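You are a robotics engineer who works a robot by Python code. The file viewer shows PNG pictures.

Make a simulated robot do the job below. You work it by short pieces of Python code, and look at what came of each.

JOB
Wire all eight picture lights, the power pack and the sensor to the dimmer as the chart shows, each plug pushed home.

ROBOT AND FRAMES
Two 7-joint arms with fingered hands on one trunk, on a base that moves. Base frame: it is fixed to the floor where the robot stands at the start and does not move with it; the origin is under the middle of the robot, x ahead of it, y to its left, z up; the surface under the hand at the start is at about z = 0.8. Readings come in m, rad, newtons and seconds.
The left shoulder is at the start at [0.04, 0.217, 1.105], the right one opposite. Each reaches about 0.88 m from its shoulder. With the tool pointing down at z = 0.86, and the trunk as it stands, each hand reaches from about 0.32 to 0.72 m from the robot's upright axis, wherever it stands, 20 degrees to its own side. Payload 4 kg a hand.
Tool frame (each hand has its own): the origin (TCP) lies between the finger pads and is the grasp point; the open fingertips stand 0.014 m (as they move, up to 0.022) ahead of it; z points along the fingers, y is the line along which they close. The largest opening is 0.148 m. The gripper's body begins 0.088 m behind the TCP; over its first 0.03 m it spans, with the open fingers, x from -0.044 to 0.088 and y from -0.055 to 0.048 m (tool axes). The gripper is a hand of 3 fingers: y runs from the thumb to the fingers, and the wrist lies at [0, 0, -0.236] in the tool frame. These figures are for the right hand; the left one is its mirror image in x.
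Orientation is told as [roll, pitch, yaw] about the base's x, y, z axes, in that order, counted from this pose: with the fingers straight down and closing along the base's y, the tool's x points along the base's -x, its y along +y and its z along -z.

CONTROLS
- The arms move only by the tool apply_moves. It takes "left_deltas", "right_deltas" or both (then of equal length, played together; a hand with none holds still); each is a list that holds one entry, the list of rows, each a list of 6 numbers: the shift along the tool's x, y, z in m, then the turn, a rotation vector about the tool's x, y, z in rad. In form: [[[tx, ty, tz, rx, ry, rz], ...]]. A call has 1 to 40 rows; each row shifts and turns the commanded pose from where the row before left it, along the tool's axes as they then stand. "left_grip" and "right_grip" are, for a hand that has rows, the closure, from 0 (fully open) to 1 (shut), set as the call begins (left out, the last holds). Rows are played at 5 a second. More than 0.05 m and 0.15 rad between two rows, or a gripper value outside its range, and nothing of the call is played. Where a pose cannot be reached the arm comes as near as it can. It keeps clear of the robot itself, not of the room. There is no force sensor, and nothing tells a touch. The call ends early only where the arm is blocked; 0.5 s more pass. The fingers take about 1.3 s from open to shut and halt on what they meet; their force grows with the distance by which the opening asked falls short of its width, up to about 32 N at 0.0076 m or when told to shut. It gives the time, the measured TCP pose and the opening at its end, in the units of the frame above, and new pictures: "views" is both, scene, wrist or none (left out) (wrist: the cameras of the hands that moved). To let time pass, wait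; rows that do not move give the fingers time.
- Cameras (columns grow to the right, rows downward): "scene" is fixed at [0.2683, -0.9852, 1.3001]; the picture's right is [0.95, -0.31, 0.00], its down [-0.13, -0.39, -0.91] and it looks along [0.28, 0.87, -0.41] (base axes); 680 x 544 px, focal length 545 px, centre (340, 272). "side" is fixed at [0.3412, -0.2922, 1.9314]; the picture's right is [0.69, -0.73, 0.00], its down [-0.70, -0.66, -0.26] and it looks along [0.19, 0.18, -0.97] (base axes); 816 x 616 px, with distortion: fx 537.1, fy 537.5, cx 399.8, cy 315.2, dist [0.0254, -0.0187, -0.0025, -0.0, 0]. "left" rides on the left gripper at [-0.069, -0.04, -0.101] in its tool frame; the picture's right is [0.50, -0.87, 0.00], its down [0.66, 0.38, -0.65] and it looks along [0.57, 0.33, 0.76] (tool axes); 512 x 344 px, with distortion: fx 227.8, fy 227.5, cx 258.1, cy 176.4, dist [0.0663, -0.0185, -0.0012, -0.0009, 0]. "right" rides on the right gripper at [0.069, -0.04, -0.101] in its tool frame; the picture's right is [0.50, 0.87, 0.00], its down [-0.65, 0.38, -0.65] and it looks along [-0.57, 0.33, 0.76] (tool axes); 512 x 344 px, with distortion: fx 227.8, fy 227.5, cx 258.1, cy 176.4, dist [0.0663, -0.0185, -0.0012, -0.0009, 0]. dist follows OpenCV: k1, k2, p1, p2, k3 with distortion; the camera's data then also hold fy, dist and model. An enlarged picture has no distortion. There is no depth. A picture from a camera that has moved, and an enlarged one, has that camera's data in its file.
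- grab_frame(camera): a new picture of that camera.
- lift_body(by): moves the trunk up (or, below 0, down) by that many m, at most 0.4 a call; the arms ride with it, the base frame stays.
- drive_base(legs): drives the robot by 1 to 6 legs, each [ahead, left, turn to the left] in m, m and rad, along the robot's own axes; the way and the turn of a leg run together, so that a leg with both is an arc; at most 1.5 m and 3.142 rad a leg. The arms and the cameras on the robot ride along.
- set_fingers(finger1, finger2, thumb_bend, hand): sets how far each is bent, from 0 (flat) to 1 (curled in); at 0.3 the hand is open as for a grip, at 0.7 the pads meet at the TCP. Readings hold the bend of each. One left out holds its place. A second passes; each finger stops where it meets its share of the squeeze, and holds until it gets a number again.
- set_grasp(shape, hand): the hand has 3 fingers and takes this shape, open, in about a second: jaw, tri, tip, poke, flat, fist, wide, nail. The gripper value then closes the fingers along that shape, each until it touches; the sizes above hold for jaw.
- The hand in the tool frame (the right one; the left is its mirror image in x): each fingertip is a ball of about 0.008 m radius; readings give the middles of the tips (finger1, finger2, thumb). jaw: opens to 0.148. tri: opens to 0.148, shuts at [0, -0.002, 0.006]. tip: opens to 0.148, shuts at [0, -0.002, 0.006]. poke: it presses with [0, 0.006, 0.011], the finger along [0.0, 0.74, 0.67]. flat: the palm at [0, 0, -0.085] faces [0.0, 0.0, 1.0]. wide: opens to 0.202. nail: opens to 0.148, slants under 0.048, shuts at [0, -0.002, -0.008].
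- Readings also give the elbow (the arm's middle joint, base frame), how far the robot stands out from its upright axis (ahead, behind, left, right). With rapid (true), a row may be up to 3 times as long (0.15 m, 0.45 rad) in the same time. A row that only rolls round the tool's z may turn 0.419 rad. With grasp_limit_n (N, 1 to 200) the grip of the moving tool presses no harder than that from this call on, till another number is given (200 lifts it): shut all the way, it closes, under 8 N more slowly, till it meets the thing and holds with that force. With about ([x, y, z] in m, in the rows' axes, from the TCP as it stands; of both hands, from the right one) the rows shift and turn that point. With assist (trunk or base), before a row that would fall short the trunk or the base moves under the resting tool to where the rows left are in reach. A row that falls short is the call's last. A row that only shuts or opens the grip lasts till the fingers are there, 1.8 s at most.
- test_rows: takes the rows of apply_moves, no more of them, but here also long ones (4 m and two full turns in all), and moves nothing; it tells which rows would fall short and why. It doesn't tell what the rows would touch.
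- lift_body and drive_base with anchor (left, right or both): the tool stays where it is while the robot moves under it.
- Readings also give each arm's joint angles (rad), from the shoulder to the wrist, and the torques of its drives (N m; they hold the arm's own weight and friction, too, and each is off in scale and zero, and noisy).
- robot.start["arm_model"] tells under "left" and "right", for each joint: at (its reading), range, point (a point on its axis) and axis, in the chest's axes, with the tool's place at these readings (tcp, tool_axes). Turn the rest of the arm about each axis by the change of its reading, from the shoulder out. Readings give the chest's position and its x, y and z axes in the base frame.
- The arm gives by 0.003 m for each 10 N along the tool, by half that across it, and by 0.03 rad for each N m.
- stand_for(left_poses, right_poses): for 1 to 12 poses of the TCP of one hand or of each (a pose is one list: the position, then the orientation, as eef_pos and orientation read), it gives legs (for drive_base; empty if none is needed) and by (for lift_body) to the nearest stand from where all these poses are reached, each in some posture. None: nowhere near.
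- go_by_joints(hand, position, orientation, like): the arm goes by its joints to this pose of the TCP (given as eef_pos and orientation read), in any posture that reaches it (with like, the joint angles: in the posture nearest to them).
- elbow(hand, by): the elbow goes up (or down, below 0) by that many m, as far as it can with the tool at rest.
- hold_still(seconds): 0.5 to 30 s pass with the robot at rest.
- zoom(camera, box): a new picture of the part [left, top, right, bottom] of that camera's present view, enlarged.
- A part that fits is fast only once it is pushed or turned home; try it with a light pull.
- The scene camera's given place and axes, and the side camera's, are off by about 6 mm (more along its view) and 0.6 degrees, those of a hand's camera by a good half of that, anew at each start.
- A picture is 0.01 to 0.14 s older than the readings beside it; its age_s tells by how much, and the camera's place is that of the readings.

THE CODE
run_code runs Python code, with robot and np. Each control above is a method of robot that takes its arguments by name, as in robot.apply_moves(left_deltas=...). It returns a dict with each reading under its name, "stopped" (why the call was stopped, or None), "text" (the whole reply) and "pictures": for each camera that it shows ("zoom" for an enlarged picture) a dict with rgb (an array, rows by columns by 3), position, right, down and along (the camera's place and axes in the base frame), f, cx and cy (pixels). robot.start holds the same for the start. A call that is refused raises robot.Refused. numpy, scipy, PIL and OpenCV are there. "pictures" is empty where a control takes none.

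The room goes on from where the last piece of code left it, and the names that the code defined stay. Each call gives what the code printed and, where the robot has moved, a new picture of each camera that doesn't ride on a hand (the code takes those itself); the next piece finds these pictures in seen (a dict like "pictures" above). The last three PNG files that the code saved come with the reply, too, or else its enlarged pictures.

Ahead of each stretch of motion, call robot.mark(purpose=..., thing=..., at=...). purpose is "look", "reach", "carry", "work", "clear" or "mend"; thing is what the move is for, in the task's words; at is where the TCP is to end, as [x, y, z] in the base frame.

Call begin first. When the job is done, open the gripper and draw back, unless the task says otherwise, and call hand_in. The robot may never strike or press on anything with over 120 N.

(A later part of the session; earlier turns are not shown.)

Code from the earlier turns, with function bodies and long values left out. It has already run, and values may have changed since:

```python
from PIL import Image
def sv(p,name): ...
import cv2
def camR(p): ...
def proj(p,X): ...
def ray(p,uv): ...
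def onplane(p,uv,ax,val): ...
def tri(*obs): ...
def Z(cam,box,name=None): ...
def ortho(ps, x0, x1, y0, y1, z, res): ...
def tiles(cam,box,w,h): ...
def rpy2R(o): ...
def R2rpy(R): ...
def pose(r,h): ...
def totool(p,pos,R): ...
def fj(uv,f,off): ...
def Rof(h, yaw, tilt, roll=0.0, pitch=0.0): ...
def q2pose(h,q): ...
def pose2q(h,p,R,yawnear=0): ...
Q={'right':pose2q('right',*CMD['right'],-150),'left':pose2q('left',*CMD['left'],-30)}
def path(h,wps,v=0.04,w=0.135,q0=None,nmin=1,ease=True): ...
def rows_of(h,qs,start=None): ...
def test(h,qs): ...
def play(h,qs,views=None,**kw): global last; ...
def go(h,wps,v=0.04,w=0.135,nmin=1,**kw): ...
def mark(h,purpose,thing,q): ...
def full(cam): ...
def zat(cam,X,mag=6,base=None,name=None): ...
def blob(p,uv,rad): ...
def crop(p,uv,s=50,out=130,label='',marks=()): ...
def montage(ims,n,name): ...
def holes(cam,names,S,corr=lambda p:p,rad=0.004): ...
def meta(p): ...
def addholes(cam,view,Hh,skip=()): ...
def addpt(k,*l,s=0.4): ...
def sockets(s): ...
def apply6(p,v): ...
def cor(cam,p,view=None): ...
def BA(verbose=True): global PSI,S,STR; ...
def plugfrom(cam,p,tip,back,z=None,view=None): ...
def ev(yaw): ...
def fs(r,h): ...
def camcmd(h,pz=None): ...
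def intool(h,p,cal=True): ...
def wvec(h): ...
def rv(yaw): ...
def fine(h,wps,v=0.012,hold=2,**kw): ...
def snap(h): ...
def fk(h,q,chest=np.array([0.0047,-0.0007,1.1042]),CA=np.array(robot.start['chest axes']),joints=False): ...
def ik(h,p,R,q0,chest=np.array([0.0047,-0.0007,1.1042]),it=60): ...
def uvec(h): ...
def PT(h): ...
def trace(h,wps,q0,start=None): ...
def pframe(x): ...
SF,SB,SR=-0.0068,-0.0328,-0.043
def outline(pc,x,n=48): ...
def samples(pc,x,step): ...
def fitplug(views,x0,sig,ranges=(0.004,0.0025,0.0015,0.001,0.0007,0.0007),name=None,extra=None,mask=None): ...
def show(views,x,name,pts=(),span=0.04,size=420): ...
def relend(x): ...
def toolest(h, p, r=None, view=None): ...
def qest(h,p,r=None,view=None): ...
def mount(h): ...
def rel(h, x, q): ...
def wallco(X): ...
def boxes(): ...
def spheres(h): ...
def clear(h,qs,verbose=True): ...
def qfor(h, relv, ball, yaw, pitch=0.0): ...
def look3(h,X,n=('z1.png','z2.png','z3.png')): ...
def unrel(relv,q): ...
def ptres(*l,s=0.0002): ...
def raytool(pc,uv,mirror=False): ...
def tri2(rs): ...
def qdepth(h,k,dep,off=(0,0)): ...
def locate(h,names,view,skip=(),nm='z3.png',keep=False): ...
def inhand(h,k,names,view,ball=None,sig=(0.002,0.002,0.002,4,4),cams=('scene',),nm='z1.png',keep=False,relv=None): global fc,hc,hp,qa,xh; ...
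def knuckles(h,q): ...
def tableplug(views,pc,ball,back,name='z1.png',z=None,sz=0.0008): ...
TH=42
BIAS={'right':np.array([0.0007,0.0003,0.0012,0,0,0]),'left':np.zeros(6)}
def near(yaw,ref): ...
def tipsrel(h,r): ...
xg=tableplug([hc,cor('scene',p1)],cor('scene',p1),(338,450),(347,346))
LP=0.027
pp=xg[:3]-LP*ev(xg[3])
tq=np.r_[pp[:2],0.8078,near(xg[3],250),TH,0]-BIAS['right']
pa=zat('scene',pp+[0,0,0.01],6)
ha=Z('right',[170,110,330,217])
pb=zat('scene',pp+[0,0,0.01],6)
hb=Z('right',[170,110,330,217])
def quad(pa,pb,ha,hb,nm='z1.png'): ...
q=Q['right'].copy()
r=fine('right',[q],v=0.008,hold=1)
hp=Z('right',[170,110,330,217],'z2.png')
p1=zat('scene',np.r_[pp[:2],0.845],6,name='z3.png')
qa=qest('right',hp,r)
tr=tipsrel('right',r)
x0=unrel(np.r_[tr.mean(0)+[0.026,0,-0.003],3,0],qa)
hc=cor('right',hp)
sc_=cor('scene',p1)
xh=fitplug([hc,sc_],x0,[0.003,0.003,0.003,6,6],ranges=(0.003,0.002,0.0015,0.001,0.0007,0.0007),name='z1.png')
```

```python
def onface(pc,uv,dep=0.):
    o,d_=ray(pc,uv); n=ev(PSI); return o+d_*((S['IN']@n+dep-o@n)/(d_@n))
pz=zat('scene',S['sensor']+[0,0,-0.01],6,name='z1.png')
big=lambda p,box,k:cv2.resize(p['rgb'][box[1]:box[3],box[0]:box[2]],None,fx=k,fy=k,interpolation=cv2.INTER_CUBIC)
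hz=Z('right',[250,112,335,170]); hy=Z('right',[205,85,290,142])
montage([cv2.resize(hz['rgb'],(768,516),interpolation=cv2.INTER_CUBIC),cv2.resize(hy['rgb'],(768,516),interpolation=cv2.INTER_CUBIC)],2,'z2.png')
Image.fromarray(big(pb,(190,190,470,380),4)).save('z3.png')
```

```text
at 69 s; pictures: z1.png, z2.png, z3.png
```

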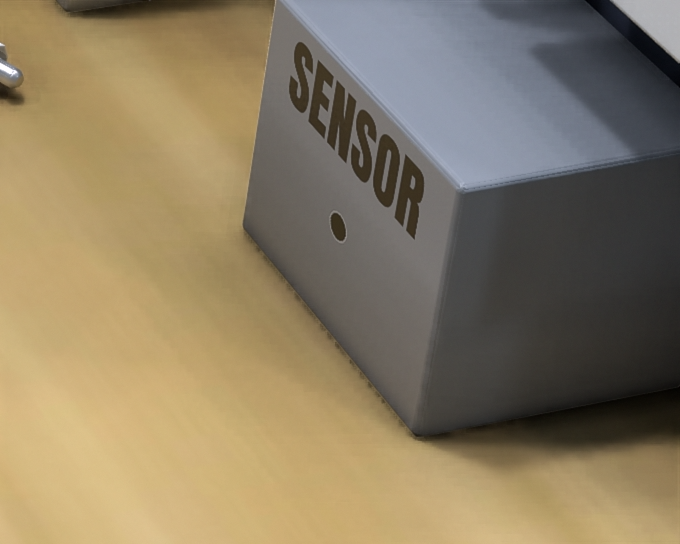

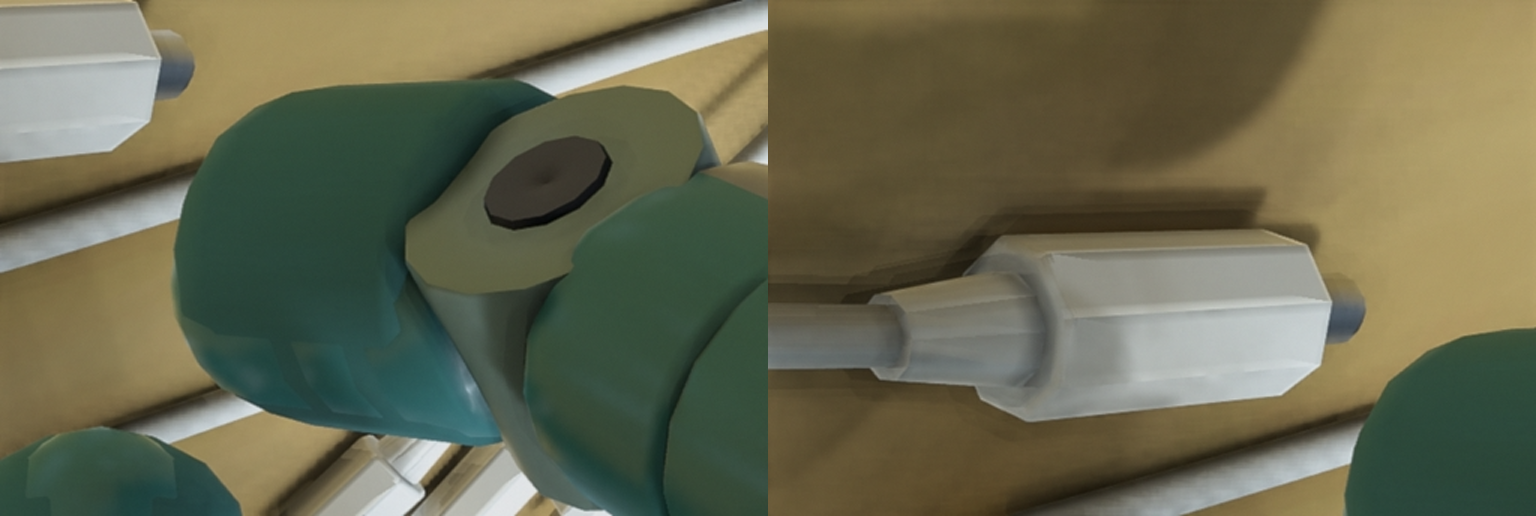

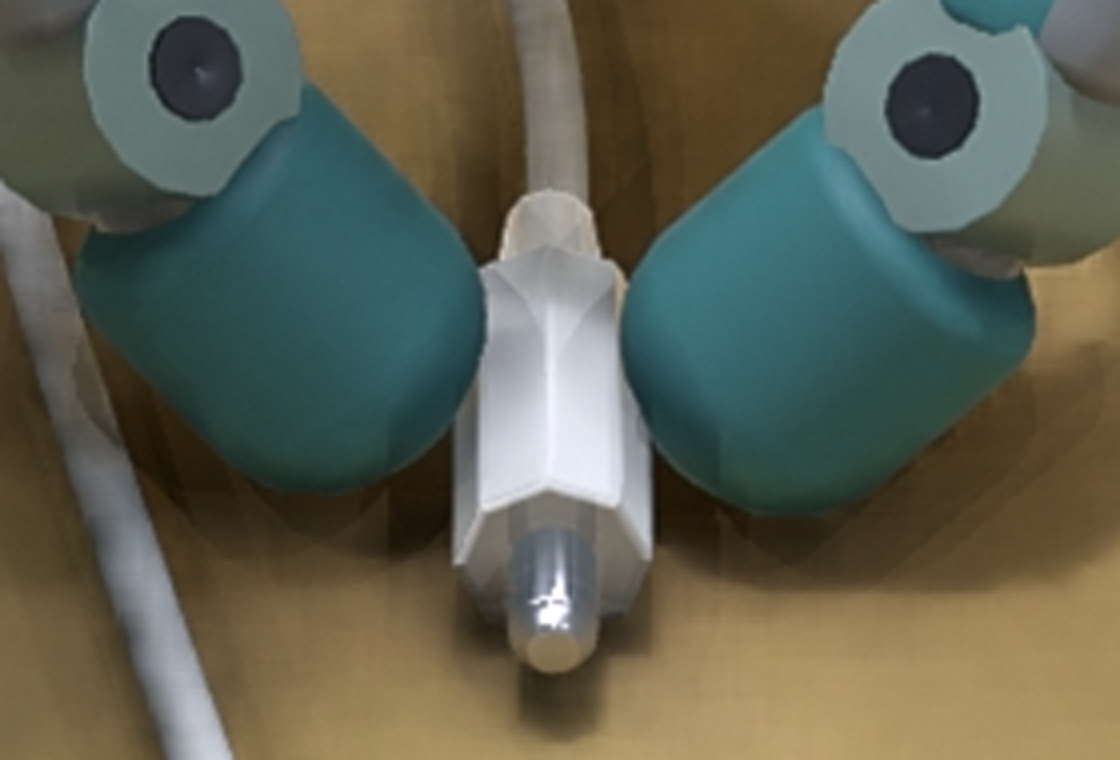

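```python
pzc=cor('scene',pz); print('table',onface(pzc,(244,230)),onface(pzc,(417,436)))
PARTS={'body':((SF,0.0061),(SB+0.0005,0.0061)),'rel':((SB+0.0005,0.0044),(SR+0.0008,0.003)),'pin':((0,0.0029),(SF,0.0029))}
mark('right','mend','plug of the sensor cable',Q['right']-[0,0,0.032,0,0,0])
hp=Z('right',[170,70,330,177]); hc=cor('right',hp)
xg=tableplug([hc,cor('scene',p1)],cor('scene',p1),(327,447),(314,345),name='z2.png')
r=robot.set_fingers(finger1=0.638,finger2=0.638,hand='right'); fs(r,'right')
pp=xg[:3]-LP*ev(xg[3]); tq=np.r_[pp[:2],0.8078,near(xg[3],250),TH,0]-BIAS['right']
r=fine('right',[tq+[0,0,0.016,0,0,0],tq],v=0.01,hold=2); print(r['right_joint torques'])
pa=zat('scene',pp+[0,0,0.01],6); ha=Z('right',[170,110,330,217]); print(qest('right',ha,r))
r=robot.set_fingers(finger1=0.702,finger2=0.702,hand='right'); fs(r,'right'); print(r['right_joint torques'])
pb=zat('scene',pp+[0,0,0.01],6); hb=Z('right',[170,110,330,217]); print(qest('right',hb,r))
quad(pa,pb,ha,hb)
```

```text
table [ 0.6756 -0.4335  0.8023] [ 0.6716 -0.5109  0.8033]
plug [ 0.5184 -0.3683  0.8067] yaw -106.9 pitch -0.4 sd [0.2 0.3 0.3 0.6 0.7] n [(94, 0.18), (72, 0.13)]
69.8 [[0.0173, 0.0098, 0.006], [-0.0179, 0.0106, 0.0059], [-0.0006, 0.0276, -0.0385]] [0.63, 0.63, 1.0] 0.0362 fingers pos err [0.1 0.8 0.6]
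t 72.0 rows 8 stopped None err mm [1.2 0.2 1.9] mrad [-1. -3.  3.] q [ 1.68  0.4  -2.22  1.34 -2.3   2.08 -1.08] tips [[0.0184, 0.0108, 0.0065], [-0.0174, 0.0109, 0.0061], [0.0001, 0.0275, -0.0379]] [0.63, 0.63, 1.0]
[19.81, -0.02, 2.64, -1.77, -0.05, 0.14, 0.08]
[  0.5261  -0.3425   0.8079 253.228   41.9722   0.2134]
73.4 [[0.0097, 0.0066, 0.0103], [-0.0143, 0.008, 0.0091], [0.0001, 0.0275, -0.0379]] [0.66, 0.64, 1.0] 0.0382 fingers pos err [2.7 2.  5.7]
[14.69, -0.52, 2.84, -1.15, 0.94, -0.28, -0.01]
[  0.5272  -0.3412   0.8122 253.2002  42.3074   0.6624]
at 73 s; pictures: scene, side, z2.png, z1.png
```

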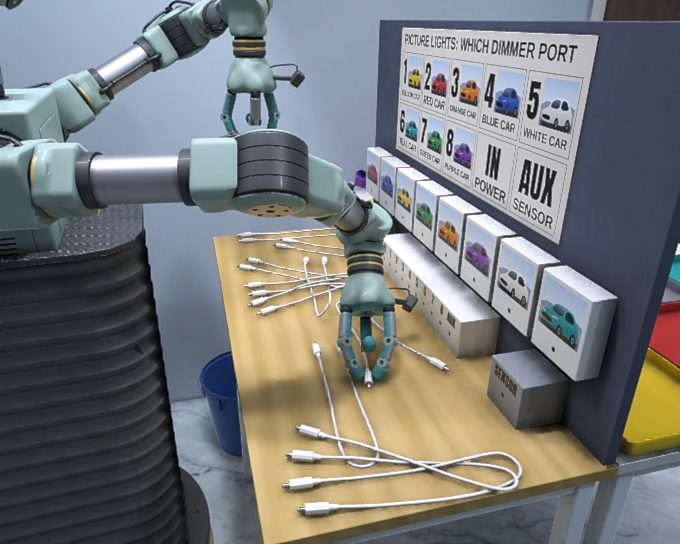

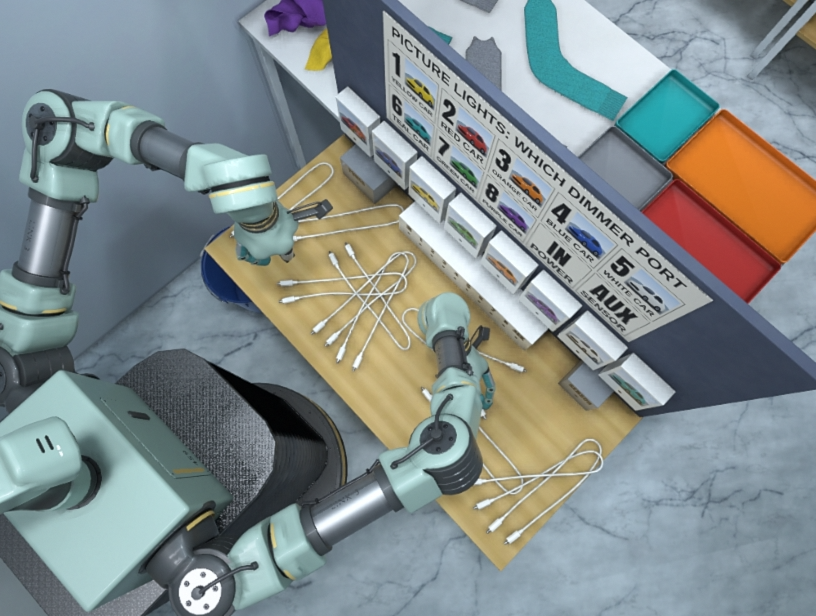

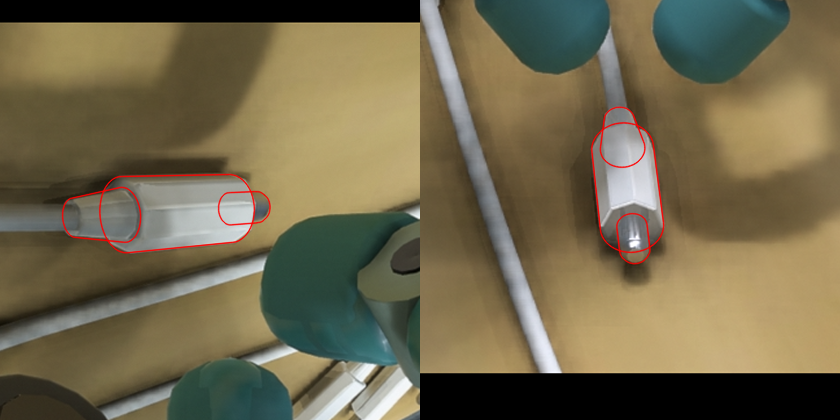

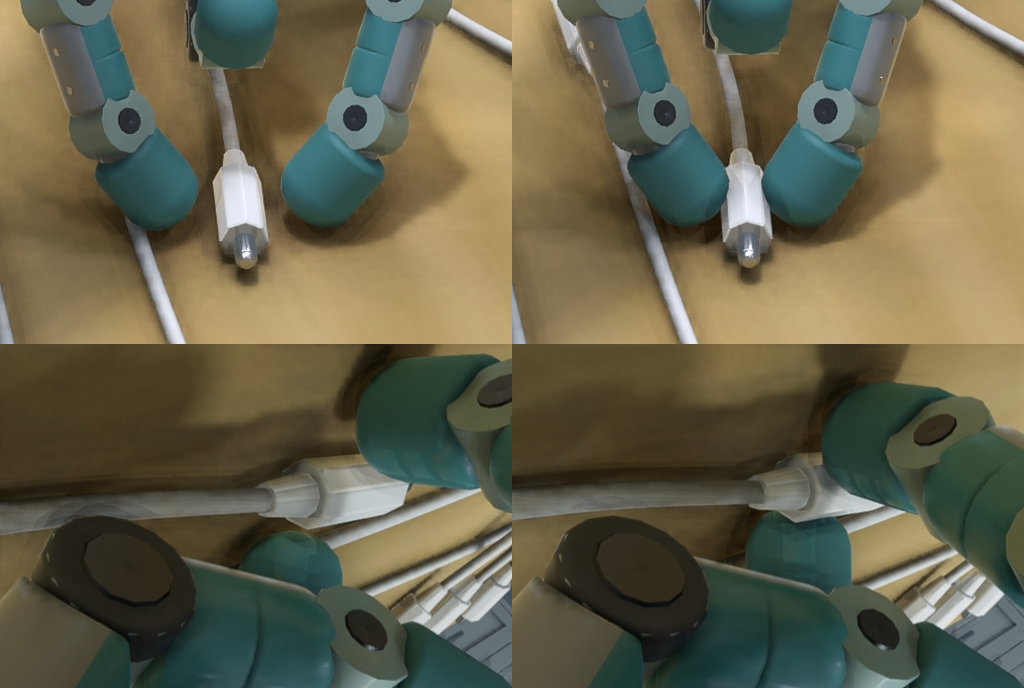

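```python
mark('right','carry','plug of the sensor cable',np.r_[S['sensor']-0.03*ev(PSI),360+PSI,TH,0])
q=Q['right'].copy(); q[2]+=0.008
r=fine('right',[q],v=0.002,hold=1); print(r['right_joint torques'])
pa=zat('scene',pp+[0,0,0.01],6); ha=Z('right',[170,110,330,217]); print(qest('right',ha,r))
q=Q['right'].copy(); q[2]+=0.012
r=fine('right',[q],v=0.004,hold=1); print(r['right_joint torques'])
pb=zat('scene',pp+[0,0,0.01],6); hb=Z('right',[170,110,330,217]); print(qest('right',hb,r))
quad(pa,pb,ha,hb)
```

```text
t 75.4 rows 7 stopped None err mm [-0.5  1.1  3.3] mrad [-1. -3.  2.] q [ 1.7   0.41 -2.23  1.35 -2.3   2.08 -1.09] tips [[0.0092, 0.0024, 0.0095], [-0.014, 0.0068, 0.0087], [0.0005, 0.0273, -0.0391]] [0.68, 0.64, 1.0]
[19.39, 0.57, 3.68, -1.77, -0.03, 0.17, 0.04]
[  0.5249  -0.342    0.8164 253.2266  41.934    0.2861]
t 77.2 rows 6 stopped None err mm [0.5 0.4 0.6] mrad [-0. -1.  2.] q [ 1.73  0.41 -2.23  1.37 -2.29  2.1  -1.1 ] tips [[0.0058, -0.0032, 0.0092], [-0.015, 0.0065, 0.0096], [0.0005, 0.0273, -0.0391]] [0.7, 0.65, 1.0]
[19.54, 0.06, 3.5, -2.61, -0.16, 0.15, 0.02]
[  0.5251  -0.3424   0.8271 253.2958  41.9715   0.1773]
at 77 s; pictures: scene, side, z1.png
```

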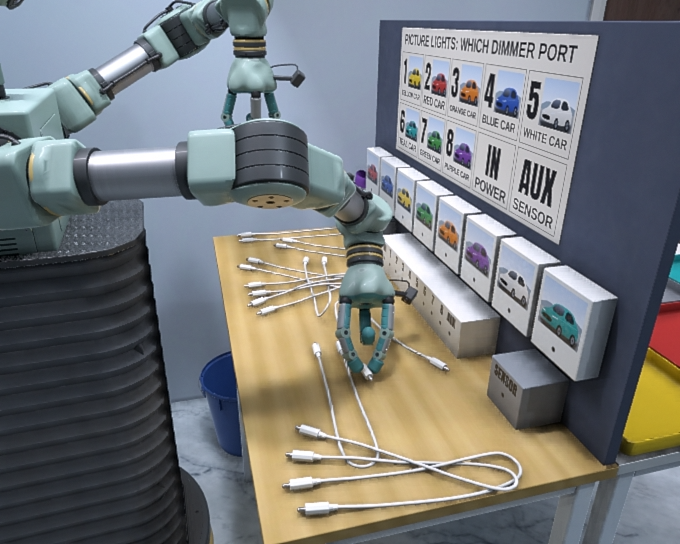

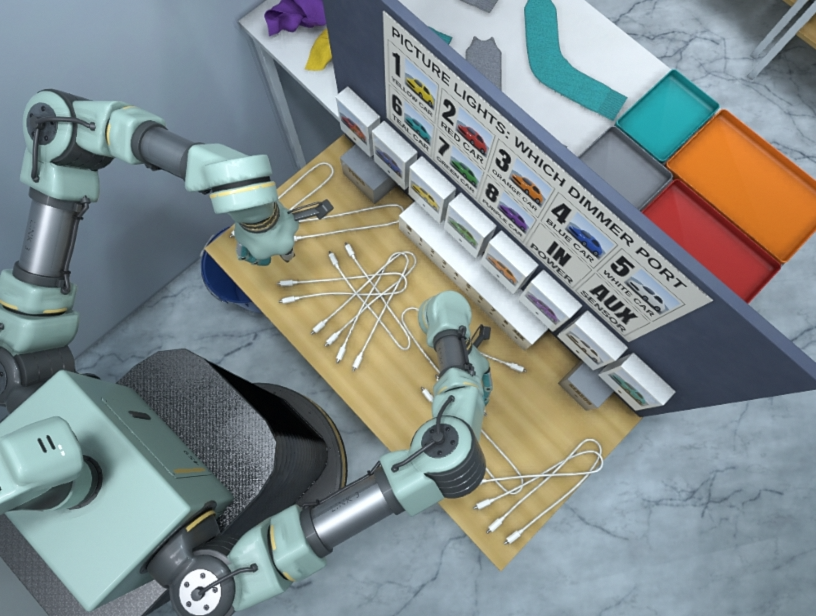

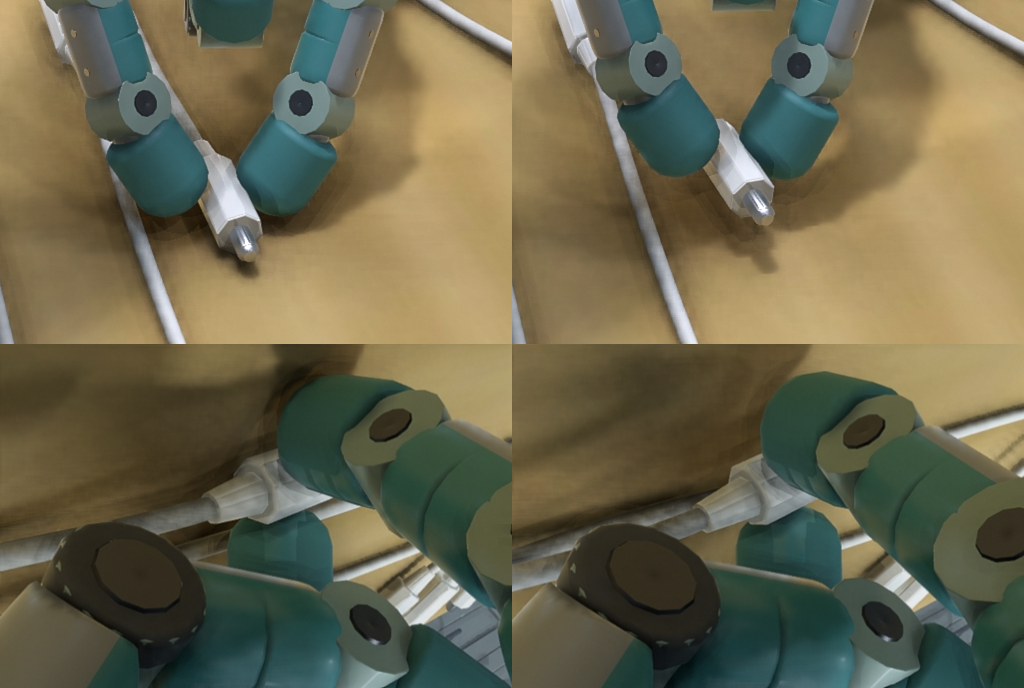

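```python
pa,ha=pb,hb
r=robot.set_fingers(finger1=0.69,finger2=0.69,hand='right'); fs(r,'right')
pb=zat('scene',pp+[0,0,0.01],6); hb=Z('right',[170,110,330,217]); print(qest('right',hb,r))
quad(pa,pb,ha,hb)
```

```text
78.6 [[0.0094, 0.0039, 0.0059], [-0.0042, 0.0051, 0.0041], [-0.0007, 0.0283, -0.0395]] [0.69, 0.71, 1.0] 0.0384 fingers pos err [0.8 0.5 1.1]
[  0.5254  -0.3423   0.8276 253.2955  41.978    0.1734]
at 79 s; pictures: scene, side, z1.png
```

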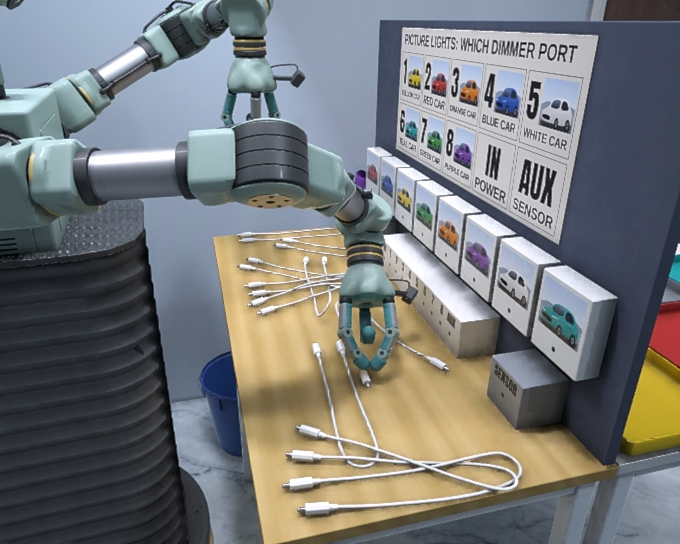

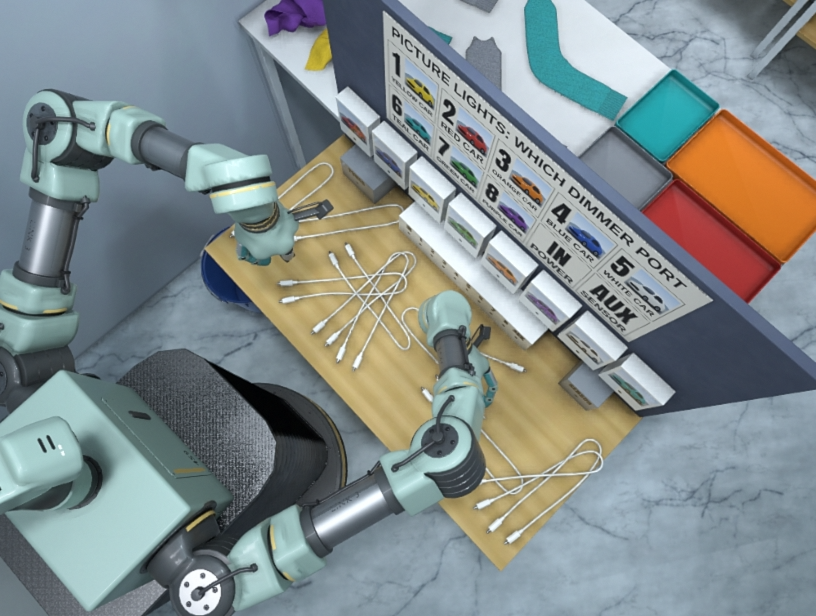

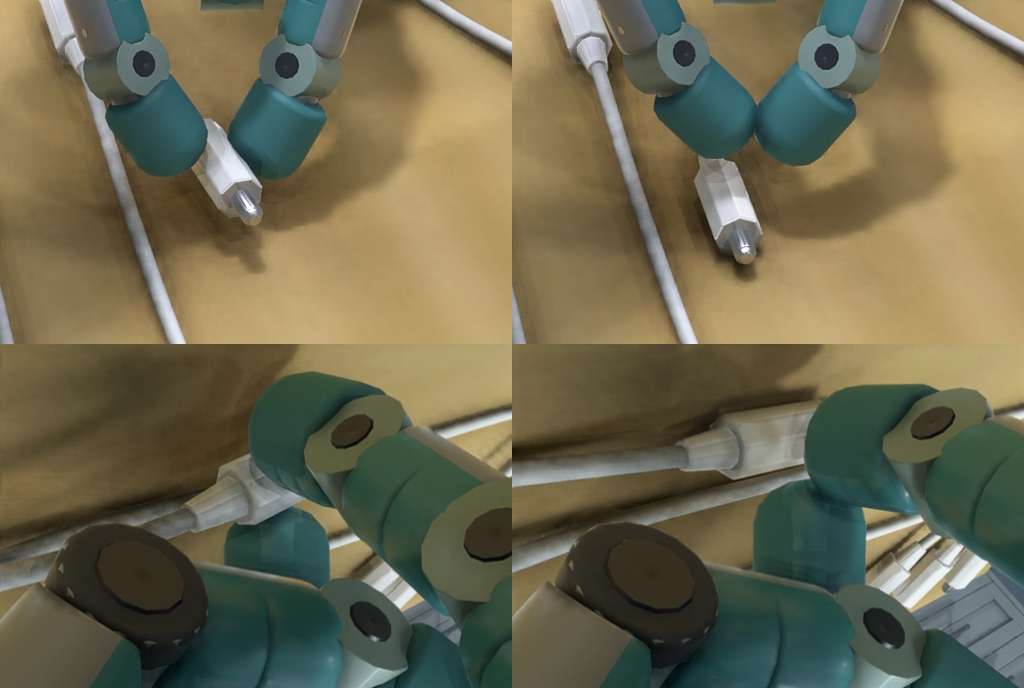

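```python
sc_=cor('scene',pb); hc=cor('right',hb)
xg=tableplug([hc,sc_],sc_,(233+90,251+100),(196+90,150+100),name='z2.png')
Cd=np.array([onplane(sc_,(u+90,v+100),2,0.804) for u,v in [(103,130),(122,180),(140,235),(165,300)]])
G_=pframe(xg)[1]; print((Cd-xg[:3])@G_)
```

```text
plug [ 0.5161 -0.3651  0.8066] yaw -98.0 pitch -0.5 sd [0.3 0.5 0.3 0.7 0.8] n [(77, 0.17), (62, 0.13)]
[[-0.0607 -0.0213 -0.0021]
 [-0.0379 -0.0207 -0.0023]
 [-0.0141 -0.0207 -0.0025]
 [ 0.0127 -0.0199 -0.0028]]
at 79 s; pictures: z2.png
```

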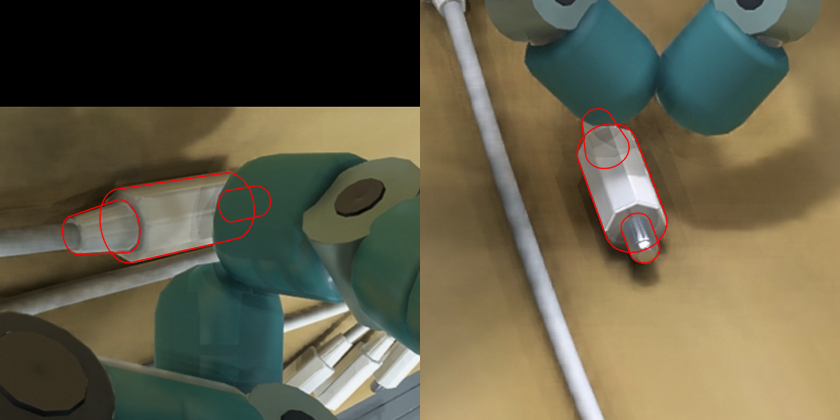

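```python
mark('right','mend','plug of the sensor cable',Q['right']-[0,0,0.02,0,0,0])
r=robot.set_fingers(finger1=0.64,finger2=0.64,hand='right'); fs(r,'right')
pp=xg[:3]-LP*ev(xg[3])+0.005*ev(xg[3]+90); tq=np.r_[pp[:2],0.8082,near(xg[3],250),TH,0]-BIAS['right']
r=fine('right',[tq+np.r_[-0.002*ev(xg[3]+90)[:2],0.012,0,0,0],tq],v=0.006,hold=2,grasp_limit_n=10); print(r['right_joint torques'])
pa=zat('scene',pp+[0,0,0.01],6); ha=Z('right',[170,110,330,217]); print(qest('right',ha,r))
r=robot.set_fingers(finger1=0.7,finger2=0.7,hand='right'); fs(r,'right'); print(r['right_joint torques'])
pb=zat('scene',pp+[0,0,0.01],6); hb=Z('right',[170,110,330,217]); print(qest('right',hb,r))
quad(pa,pb,ha,hb)
```

```text
79.9 [[0.0165, 0.0087, 0.0058], [-0.0174, 0.0096, 0.0057], [0.0, 0.0282, -0.0379]] [0.64, 0.64, 1.0] 0.0368 fingers pos err [0.7 0.5 1.1]
t 82.1 rows 8 stopped None err mm [ 0.5 -0.2  2. ] mrad [0. 3. 1.] q [ 1.7   0.43 -2.22  1.48 -2.37  2.04 -1.08] tips [[0.0176, 0.0097, 0.0061], [-0.0172, 0.0102, 0.0055], [0.0007, 0.0279, -0.0372]] [0.63, 0.64, 1.0]
[19.22, -0.36, 3.48, -2.26, -0.07, 0.18, 0.09]
[  0.5238  -0.3388   0.8083 261.9741  41.9085  -0.11  ]
83.1 [[0.0135, 0.0072, 0.0073], [-0.0147, 0.0097, 0.0084], [-0.0001, 0.0292, -0.0394]] [0.65, 0.64, 1.0] 0.0374 fingers pos err [1.5 0.1 3.2]
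[16.86, -1.22, 2.82, -1.86, 0.3, -0.28, 0.02]
[  0.5247  -0.3393   0.81   261.9301  42.156    0.085 ]
at 83 s; pictures: scene, side, z1.png
```

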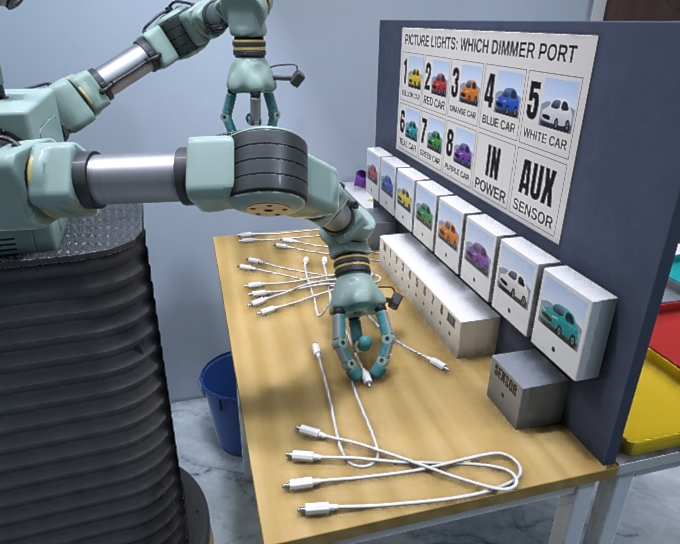

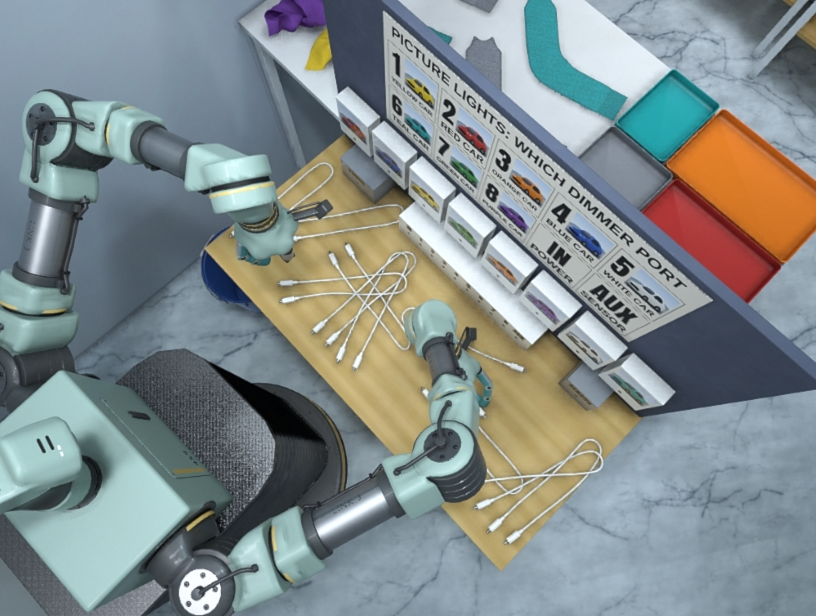

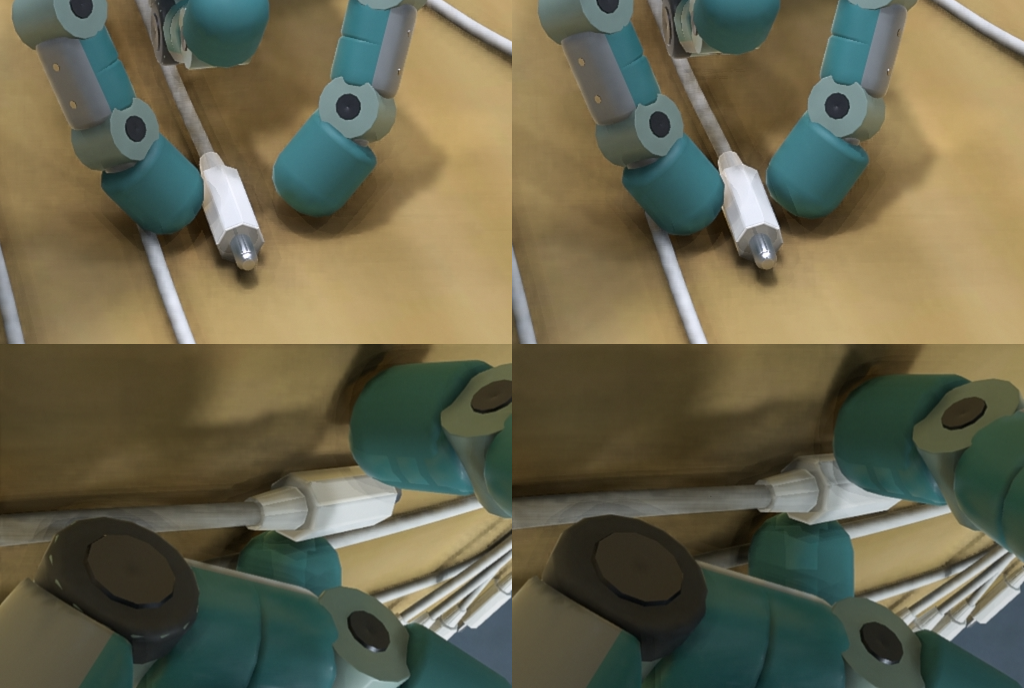

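```python
q=Q['right'].copy(); q[2]+=0.003
r=fine('right',[q],v=0.001,hold=2); print(r['right_joint torques'])
pa=zat('scene',pp+[0,0,0.01],6); ha=Z('right',[170,110,330,217]); print(qest('right',ha,r))
q=Q['right'].copy(); q[2]+=0.003
r=fine('right',[q],v=0.001,hold=2); print(r['right_joint torques'])
pb=zat('scene',pp+[0,0,0.01],6); hb=Z('right',[170,110,330,217]); print(qest('right',hb,r))
quad(pa,pb,ha,hb)
```

```text
t 85.2 rows 7 stopped None err mm [-0.5  2.1  1.9] mrad [-4.  4. -1.] q [ 1.71  0.43 -2.22  1.48 -2.37  2.05 -1.09] tips [[0.0125, 0.006, 0.0073], [-0.0128, 0.0064, 0.0087], [-0.0001, 0.0292, -0.0394]] [0.67, 0.65, 1.0]
[18.39, -0.27, 3.28, -2.04, -0.04, -0.22, -0.04]
[  0.5228  -0.3374   0.8118 261.9835  42.0522  -0.0341]
t 87.0 rows 7 stopped None err mm [1.3 0.4 1.2] mrad [0. 1. 0.] q [ 1.72  0.43 -2.23  1.49 -2.37  2.05 -1.09] tips [[0.0117, 0.0056, 0.0068], [-0.0119, 0.0059, 0.0087], [0.0003, 0.0279, -0.04]] [0.67, 0.66, 1.0]
[19.72, 0.03, 3.87, -1.69, -0.1, 0.21, 0.12]
[  0.5243  -0.3389   0.8139 261.9972  41.927    0.0543]
at 87 s; pictures: scene, side, z1.png
```

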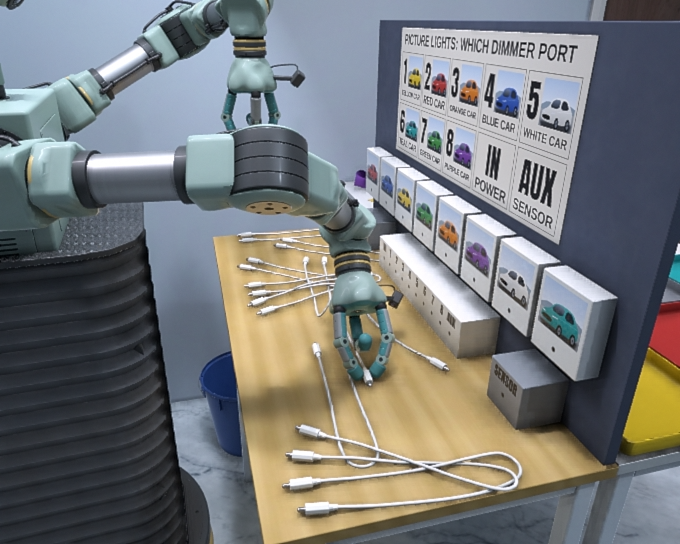

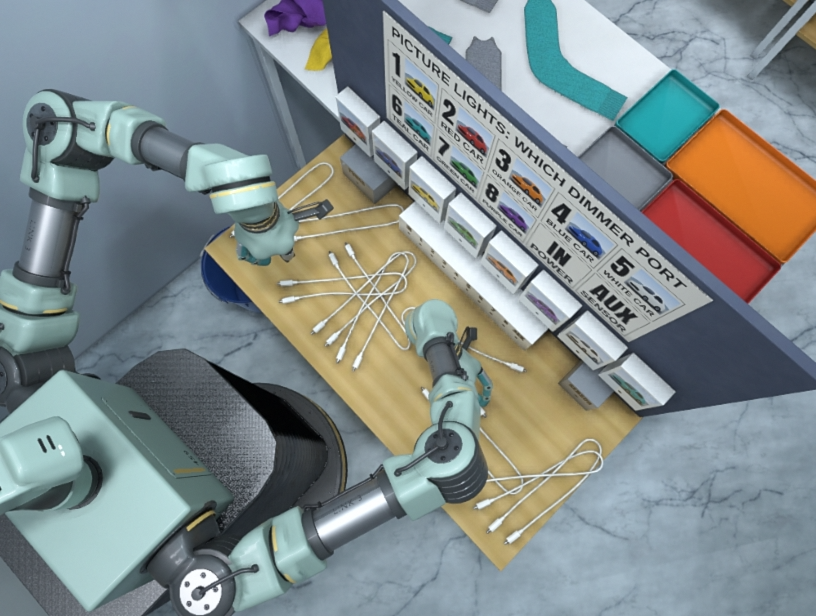

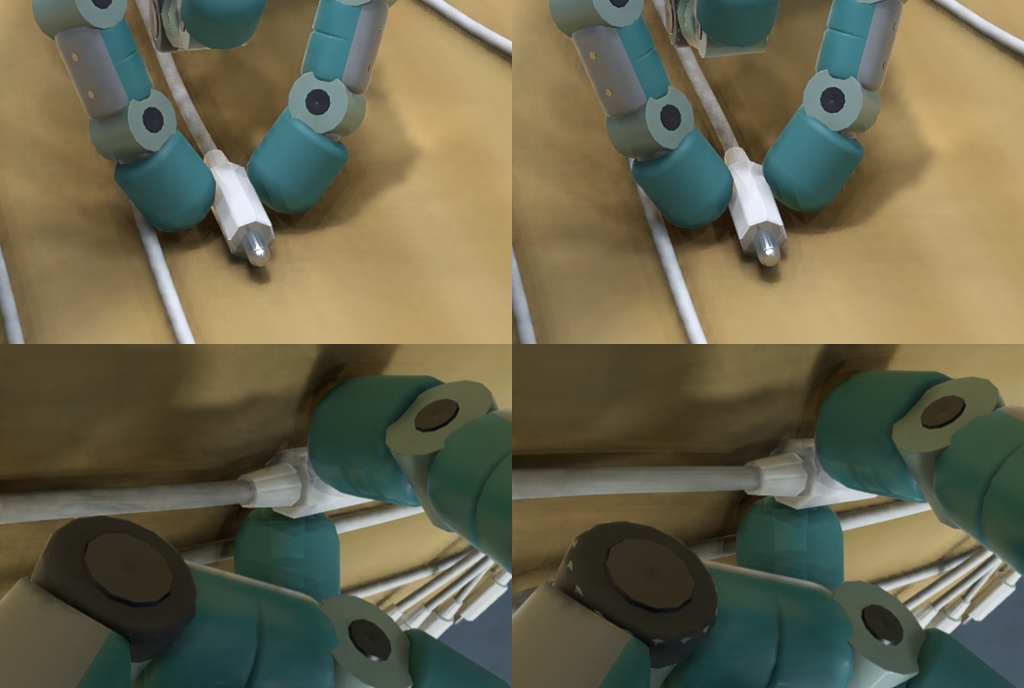

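```python
mark('right','carry','plug of the sensor cable',np.r_[S['sensor']-0.03*ev(PSI),360+PSI,TH,0])
pa,ha=pb,hb
q=Q['right'].copy(); q[2]+=0.014
r=fine('right',[q],v=0.004,hold=1); print(r['right_joint torques'])
pb=zat('scene',pp+[0,0,0.01],6); hb=Z('right',[170,110,330,217]); print(qest('right',hb,r))
quad(pa,pb,ha,hb)
```

```text
t 88.7 rows 7 stopped None err mm [-0.1  1.3  1.2] mrad [0. 1. 0.] q [ 1.75  0.44 -2.23  1.5  -2.35  2.06 -1.1 ] tips [[0.0117, 0.0056, 0.0068], [-0.0122, 0.0044, 0.0089], [-0.0007, 0.0278, -0.041]] [0.67, 0.66, 1.0]
[20.6, 0.04, 3.42, -2.54, -0.08, 0.12, -0.02]
[  0.5236  -0.3388   0.8278 262.0614  42.0149  -0.1691]
at 89 s; pictures: scene, side, z1.png
```

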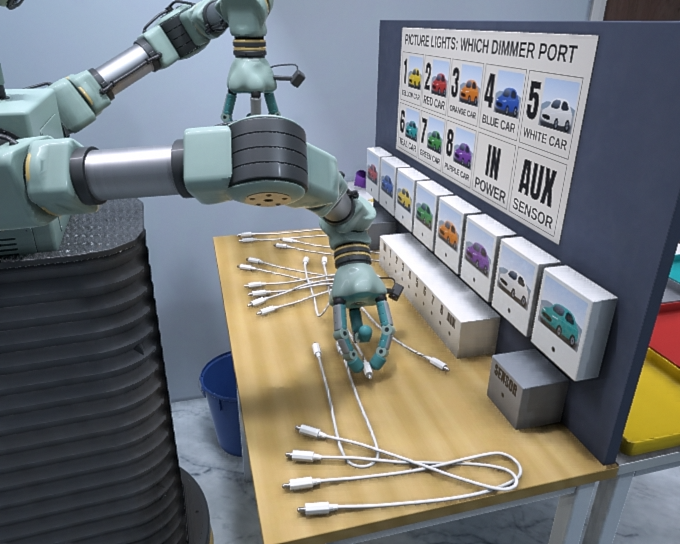

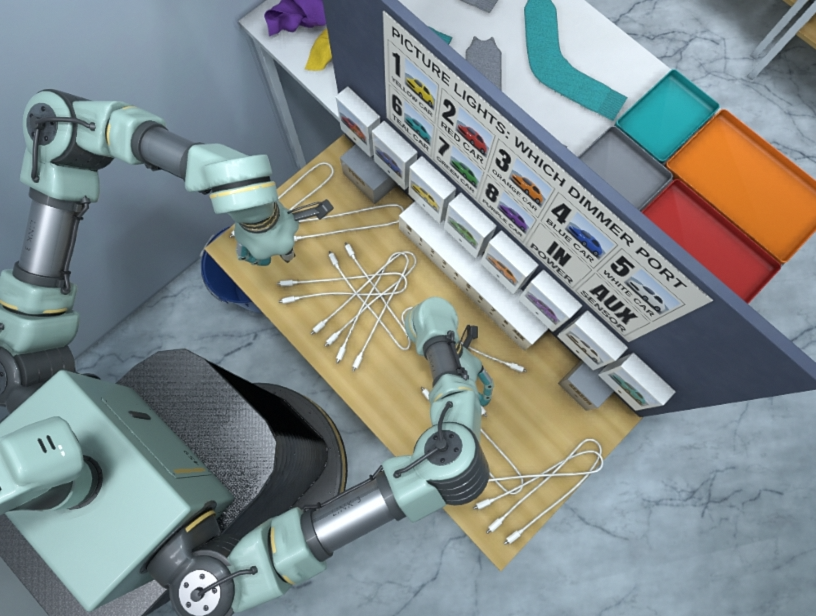

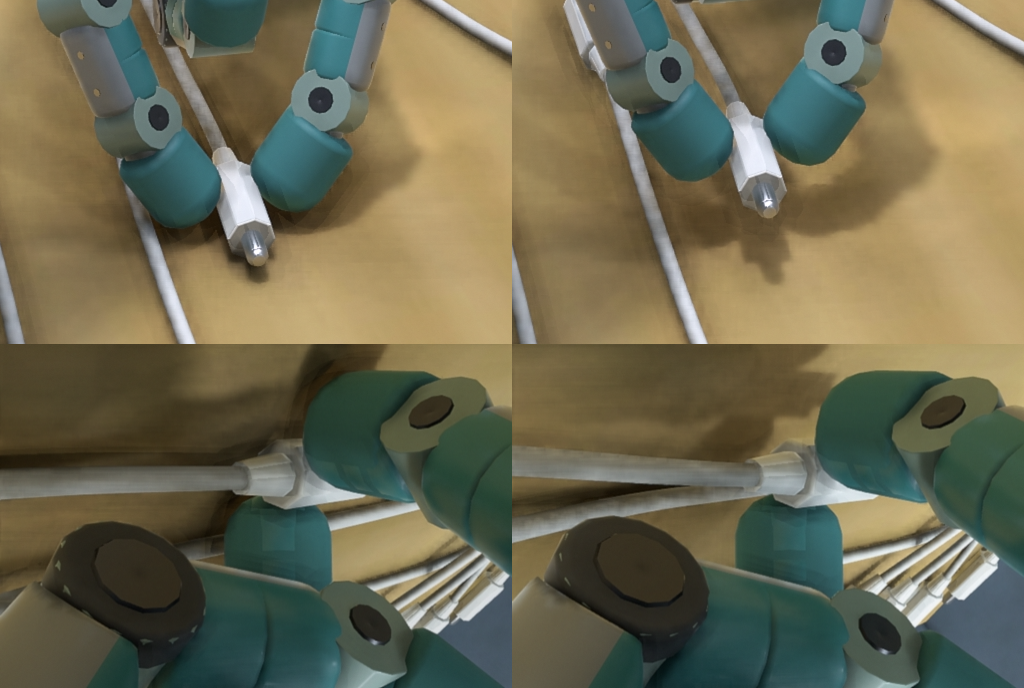

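```python
qa=qest('right',hb); hc=cor('right',hb); sc_=cor('scene',pb)
x0=unrel(np.r_[0.025,0,-0.007,2,0],qa)
xh=fitplug([hc,sc_],x0,[0.003,0.003,0.003,6,6],ranges=(0.003,0.002,0.0015,0.001,0.0007,0.0007),extra=ptres((sc_,(256+90,206+100),0)),name='z1.png'); RELV=rel('right',xh,qa); print(RELV,tipsrel('right',r))
ERR=BIAS['right'].copy()
tq=qdepth('right','sensor',-0.012); print(tq)
qs=path('right',[[0.535,-0.36,0.85,270,TH,0],[0.59,-0.44,0.852,325,TH,0],tq+np.r_[-0.02*ev(PSI)+[0,0,0.002],-3,0,0],tq]); clear('right',qs); print(len(qs),test('right',qs))
```

```text
plug [ 0.5192 -0.3637  0.8205] yaw 260.3 pitch -0.5 sd [0.2 0.4 0.4 0.6 0.8] n [(41, 0.09), (48, 0.19)]
[ 0.0247 -0.0009 -0.0074 -1.7893 -0.4793] [[-0.0007  0.0117 -0.0017]
 [-0.0001 -0.0122 -0.004 ]]
[  0.6362  -0.4688   0.8366 358.8018  41.5207   0.    ]
clear [('thumbk', 'table', 34), ('pip-1', 'sensor', 40), ('pip1', 'sensor', 43), ('thumb', 'sensor', 43)]
15 every row is in reach
right fingertips at the last pose, as now bent (base frame): [[0.636, -0.456, 0.836], [0.636, -0.48, 0.833], [0.621, -0.468, 0.887]]
at 89 s; pictures: scene, side, z1.png
```

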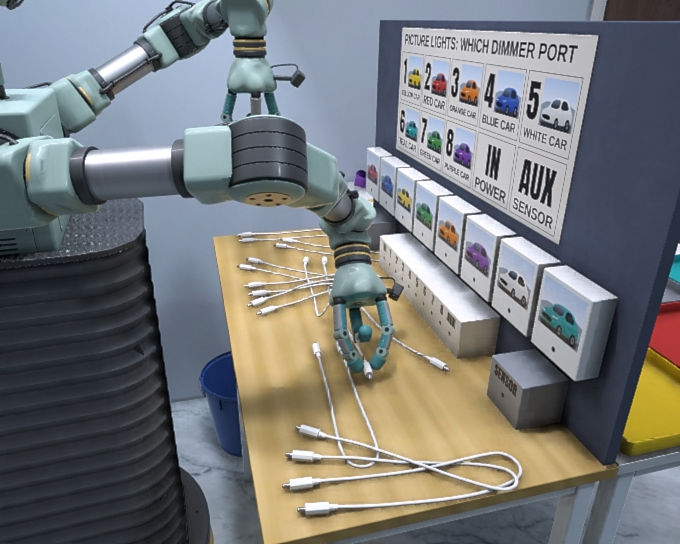

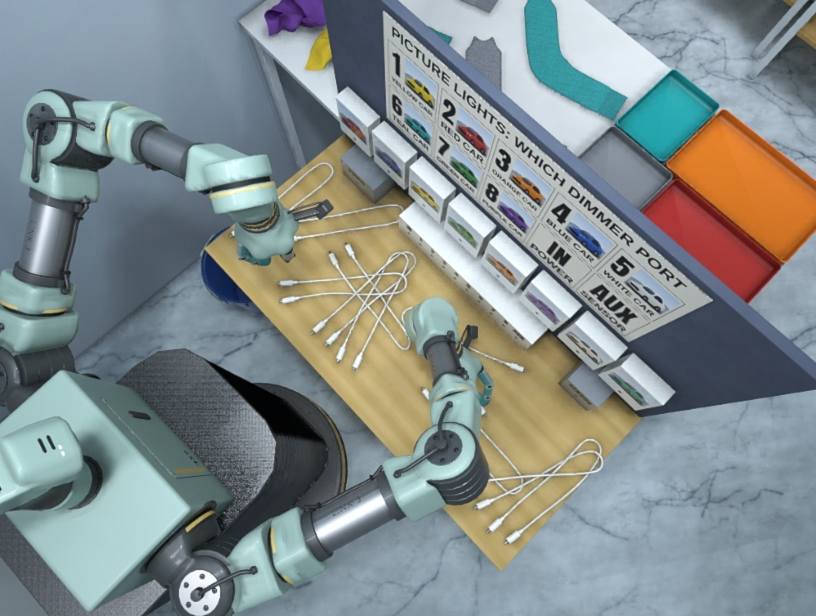

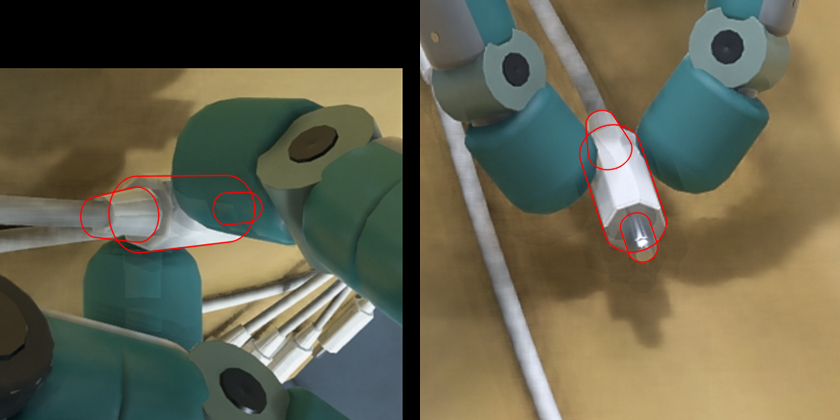

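```python
r=play('right',np.vstack([qs,qs[-1:]]))
inhand('right','sensor',['sensor','AUX','8','white','teal','purple'],'r5',cams=('scene','side'),keep=False); sv(full('right'),'z2.png')
```

```text
t 93.2 rows 16 stopped None err mm [0.6 1.  0.6] mrad [-1. -5.  1.] q [ 1.79  1.12 -2.19  1.57 -2.2   0.62 -2.48] tips [[0.01, 0.0045, 0.0064], [-0.0088, 0.0029, 0.0067], [0.0004, 0.0273, -0.0425]] [0.68, 0.69, 1.0]
locate {'sensor': 0.16, 'teal': 0.33} [ 0.5 -0.5  0.3 -1.1 -2.6  8.7]
plug [ 0.6675 -0.473   0.8258] yaw 356.3 pitch -0.7 sd [1.2 1.3 1.3 2.2 2. ] n [(6, 0.21), (8, 0.26), (1, 0.36)]
hand err [ 5.843  -3.5292 -3.3924  0.0711  0.3355  0.0634] rel [ 0.0255 -0.0001 -0.0073 -2.5444 -0.8447]
ball against the hole (depth, left, up) mm [-6.  -3.  -4.8] yaw -0.7 pitch -0.7
at 93 s; pictures: scene, side, z1.png, z2.png
```

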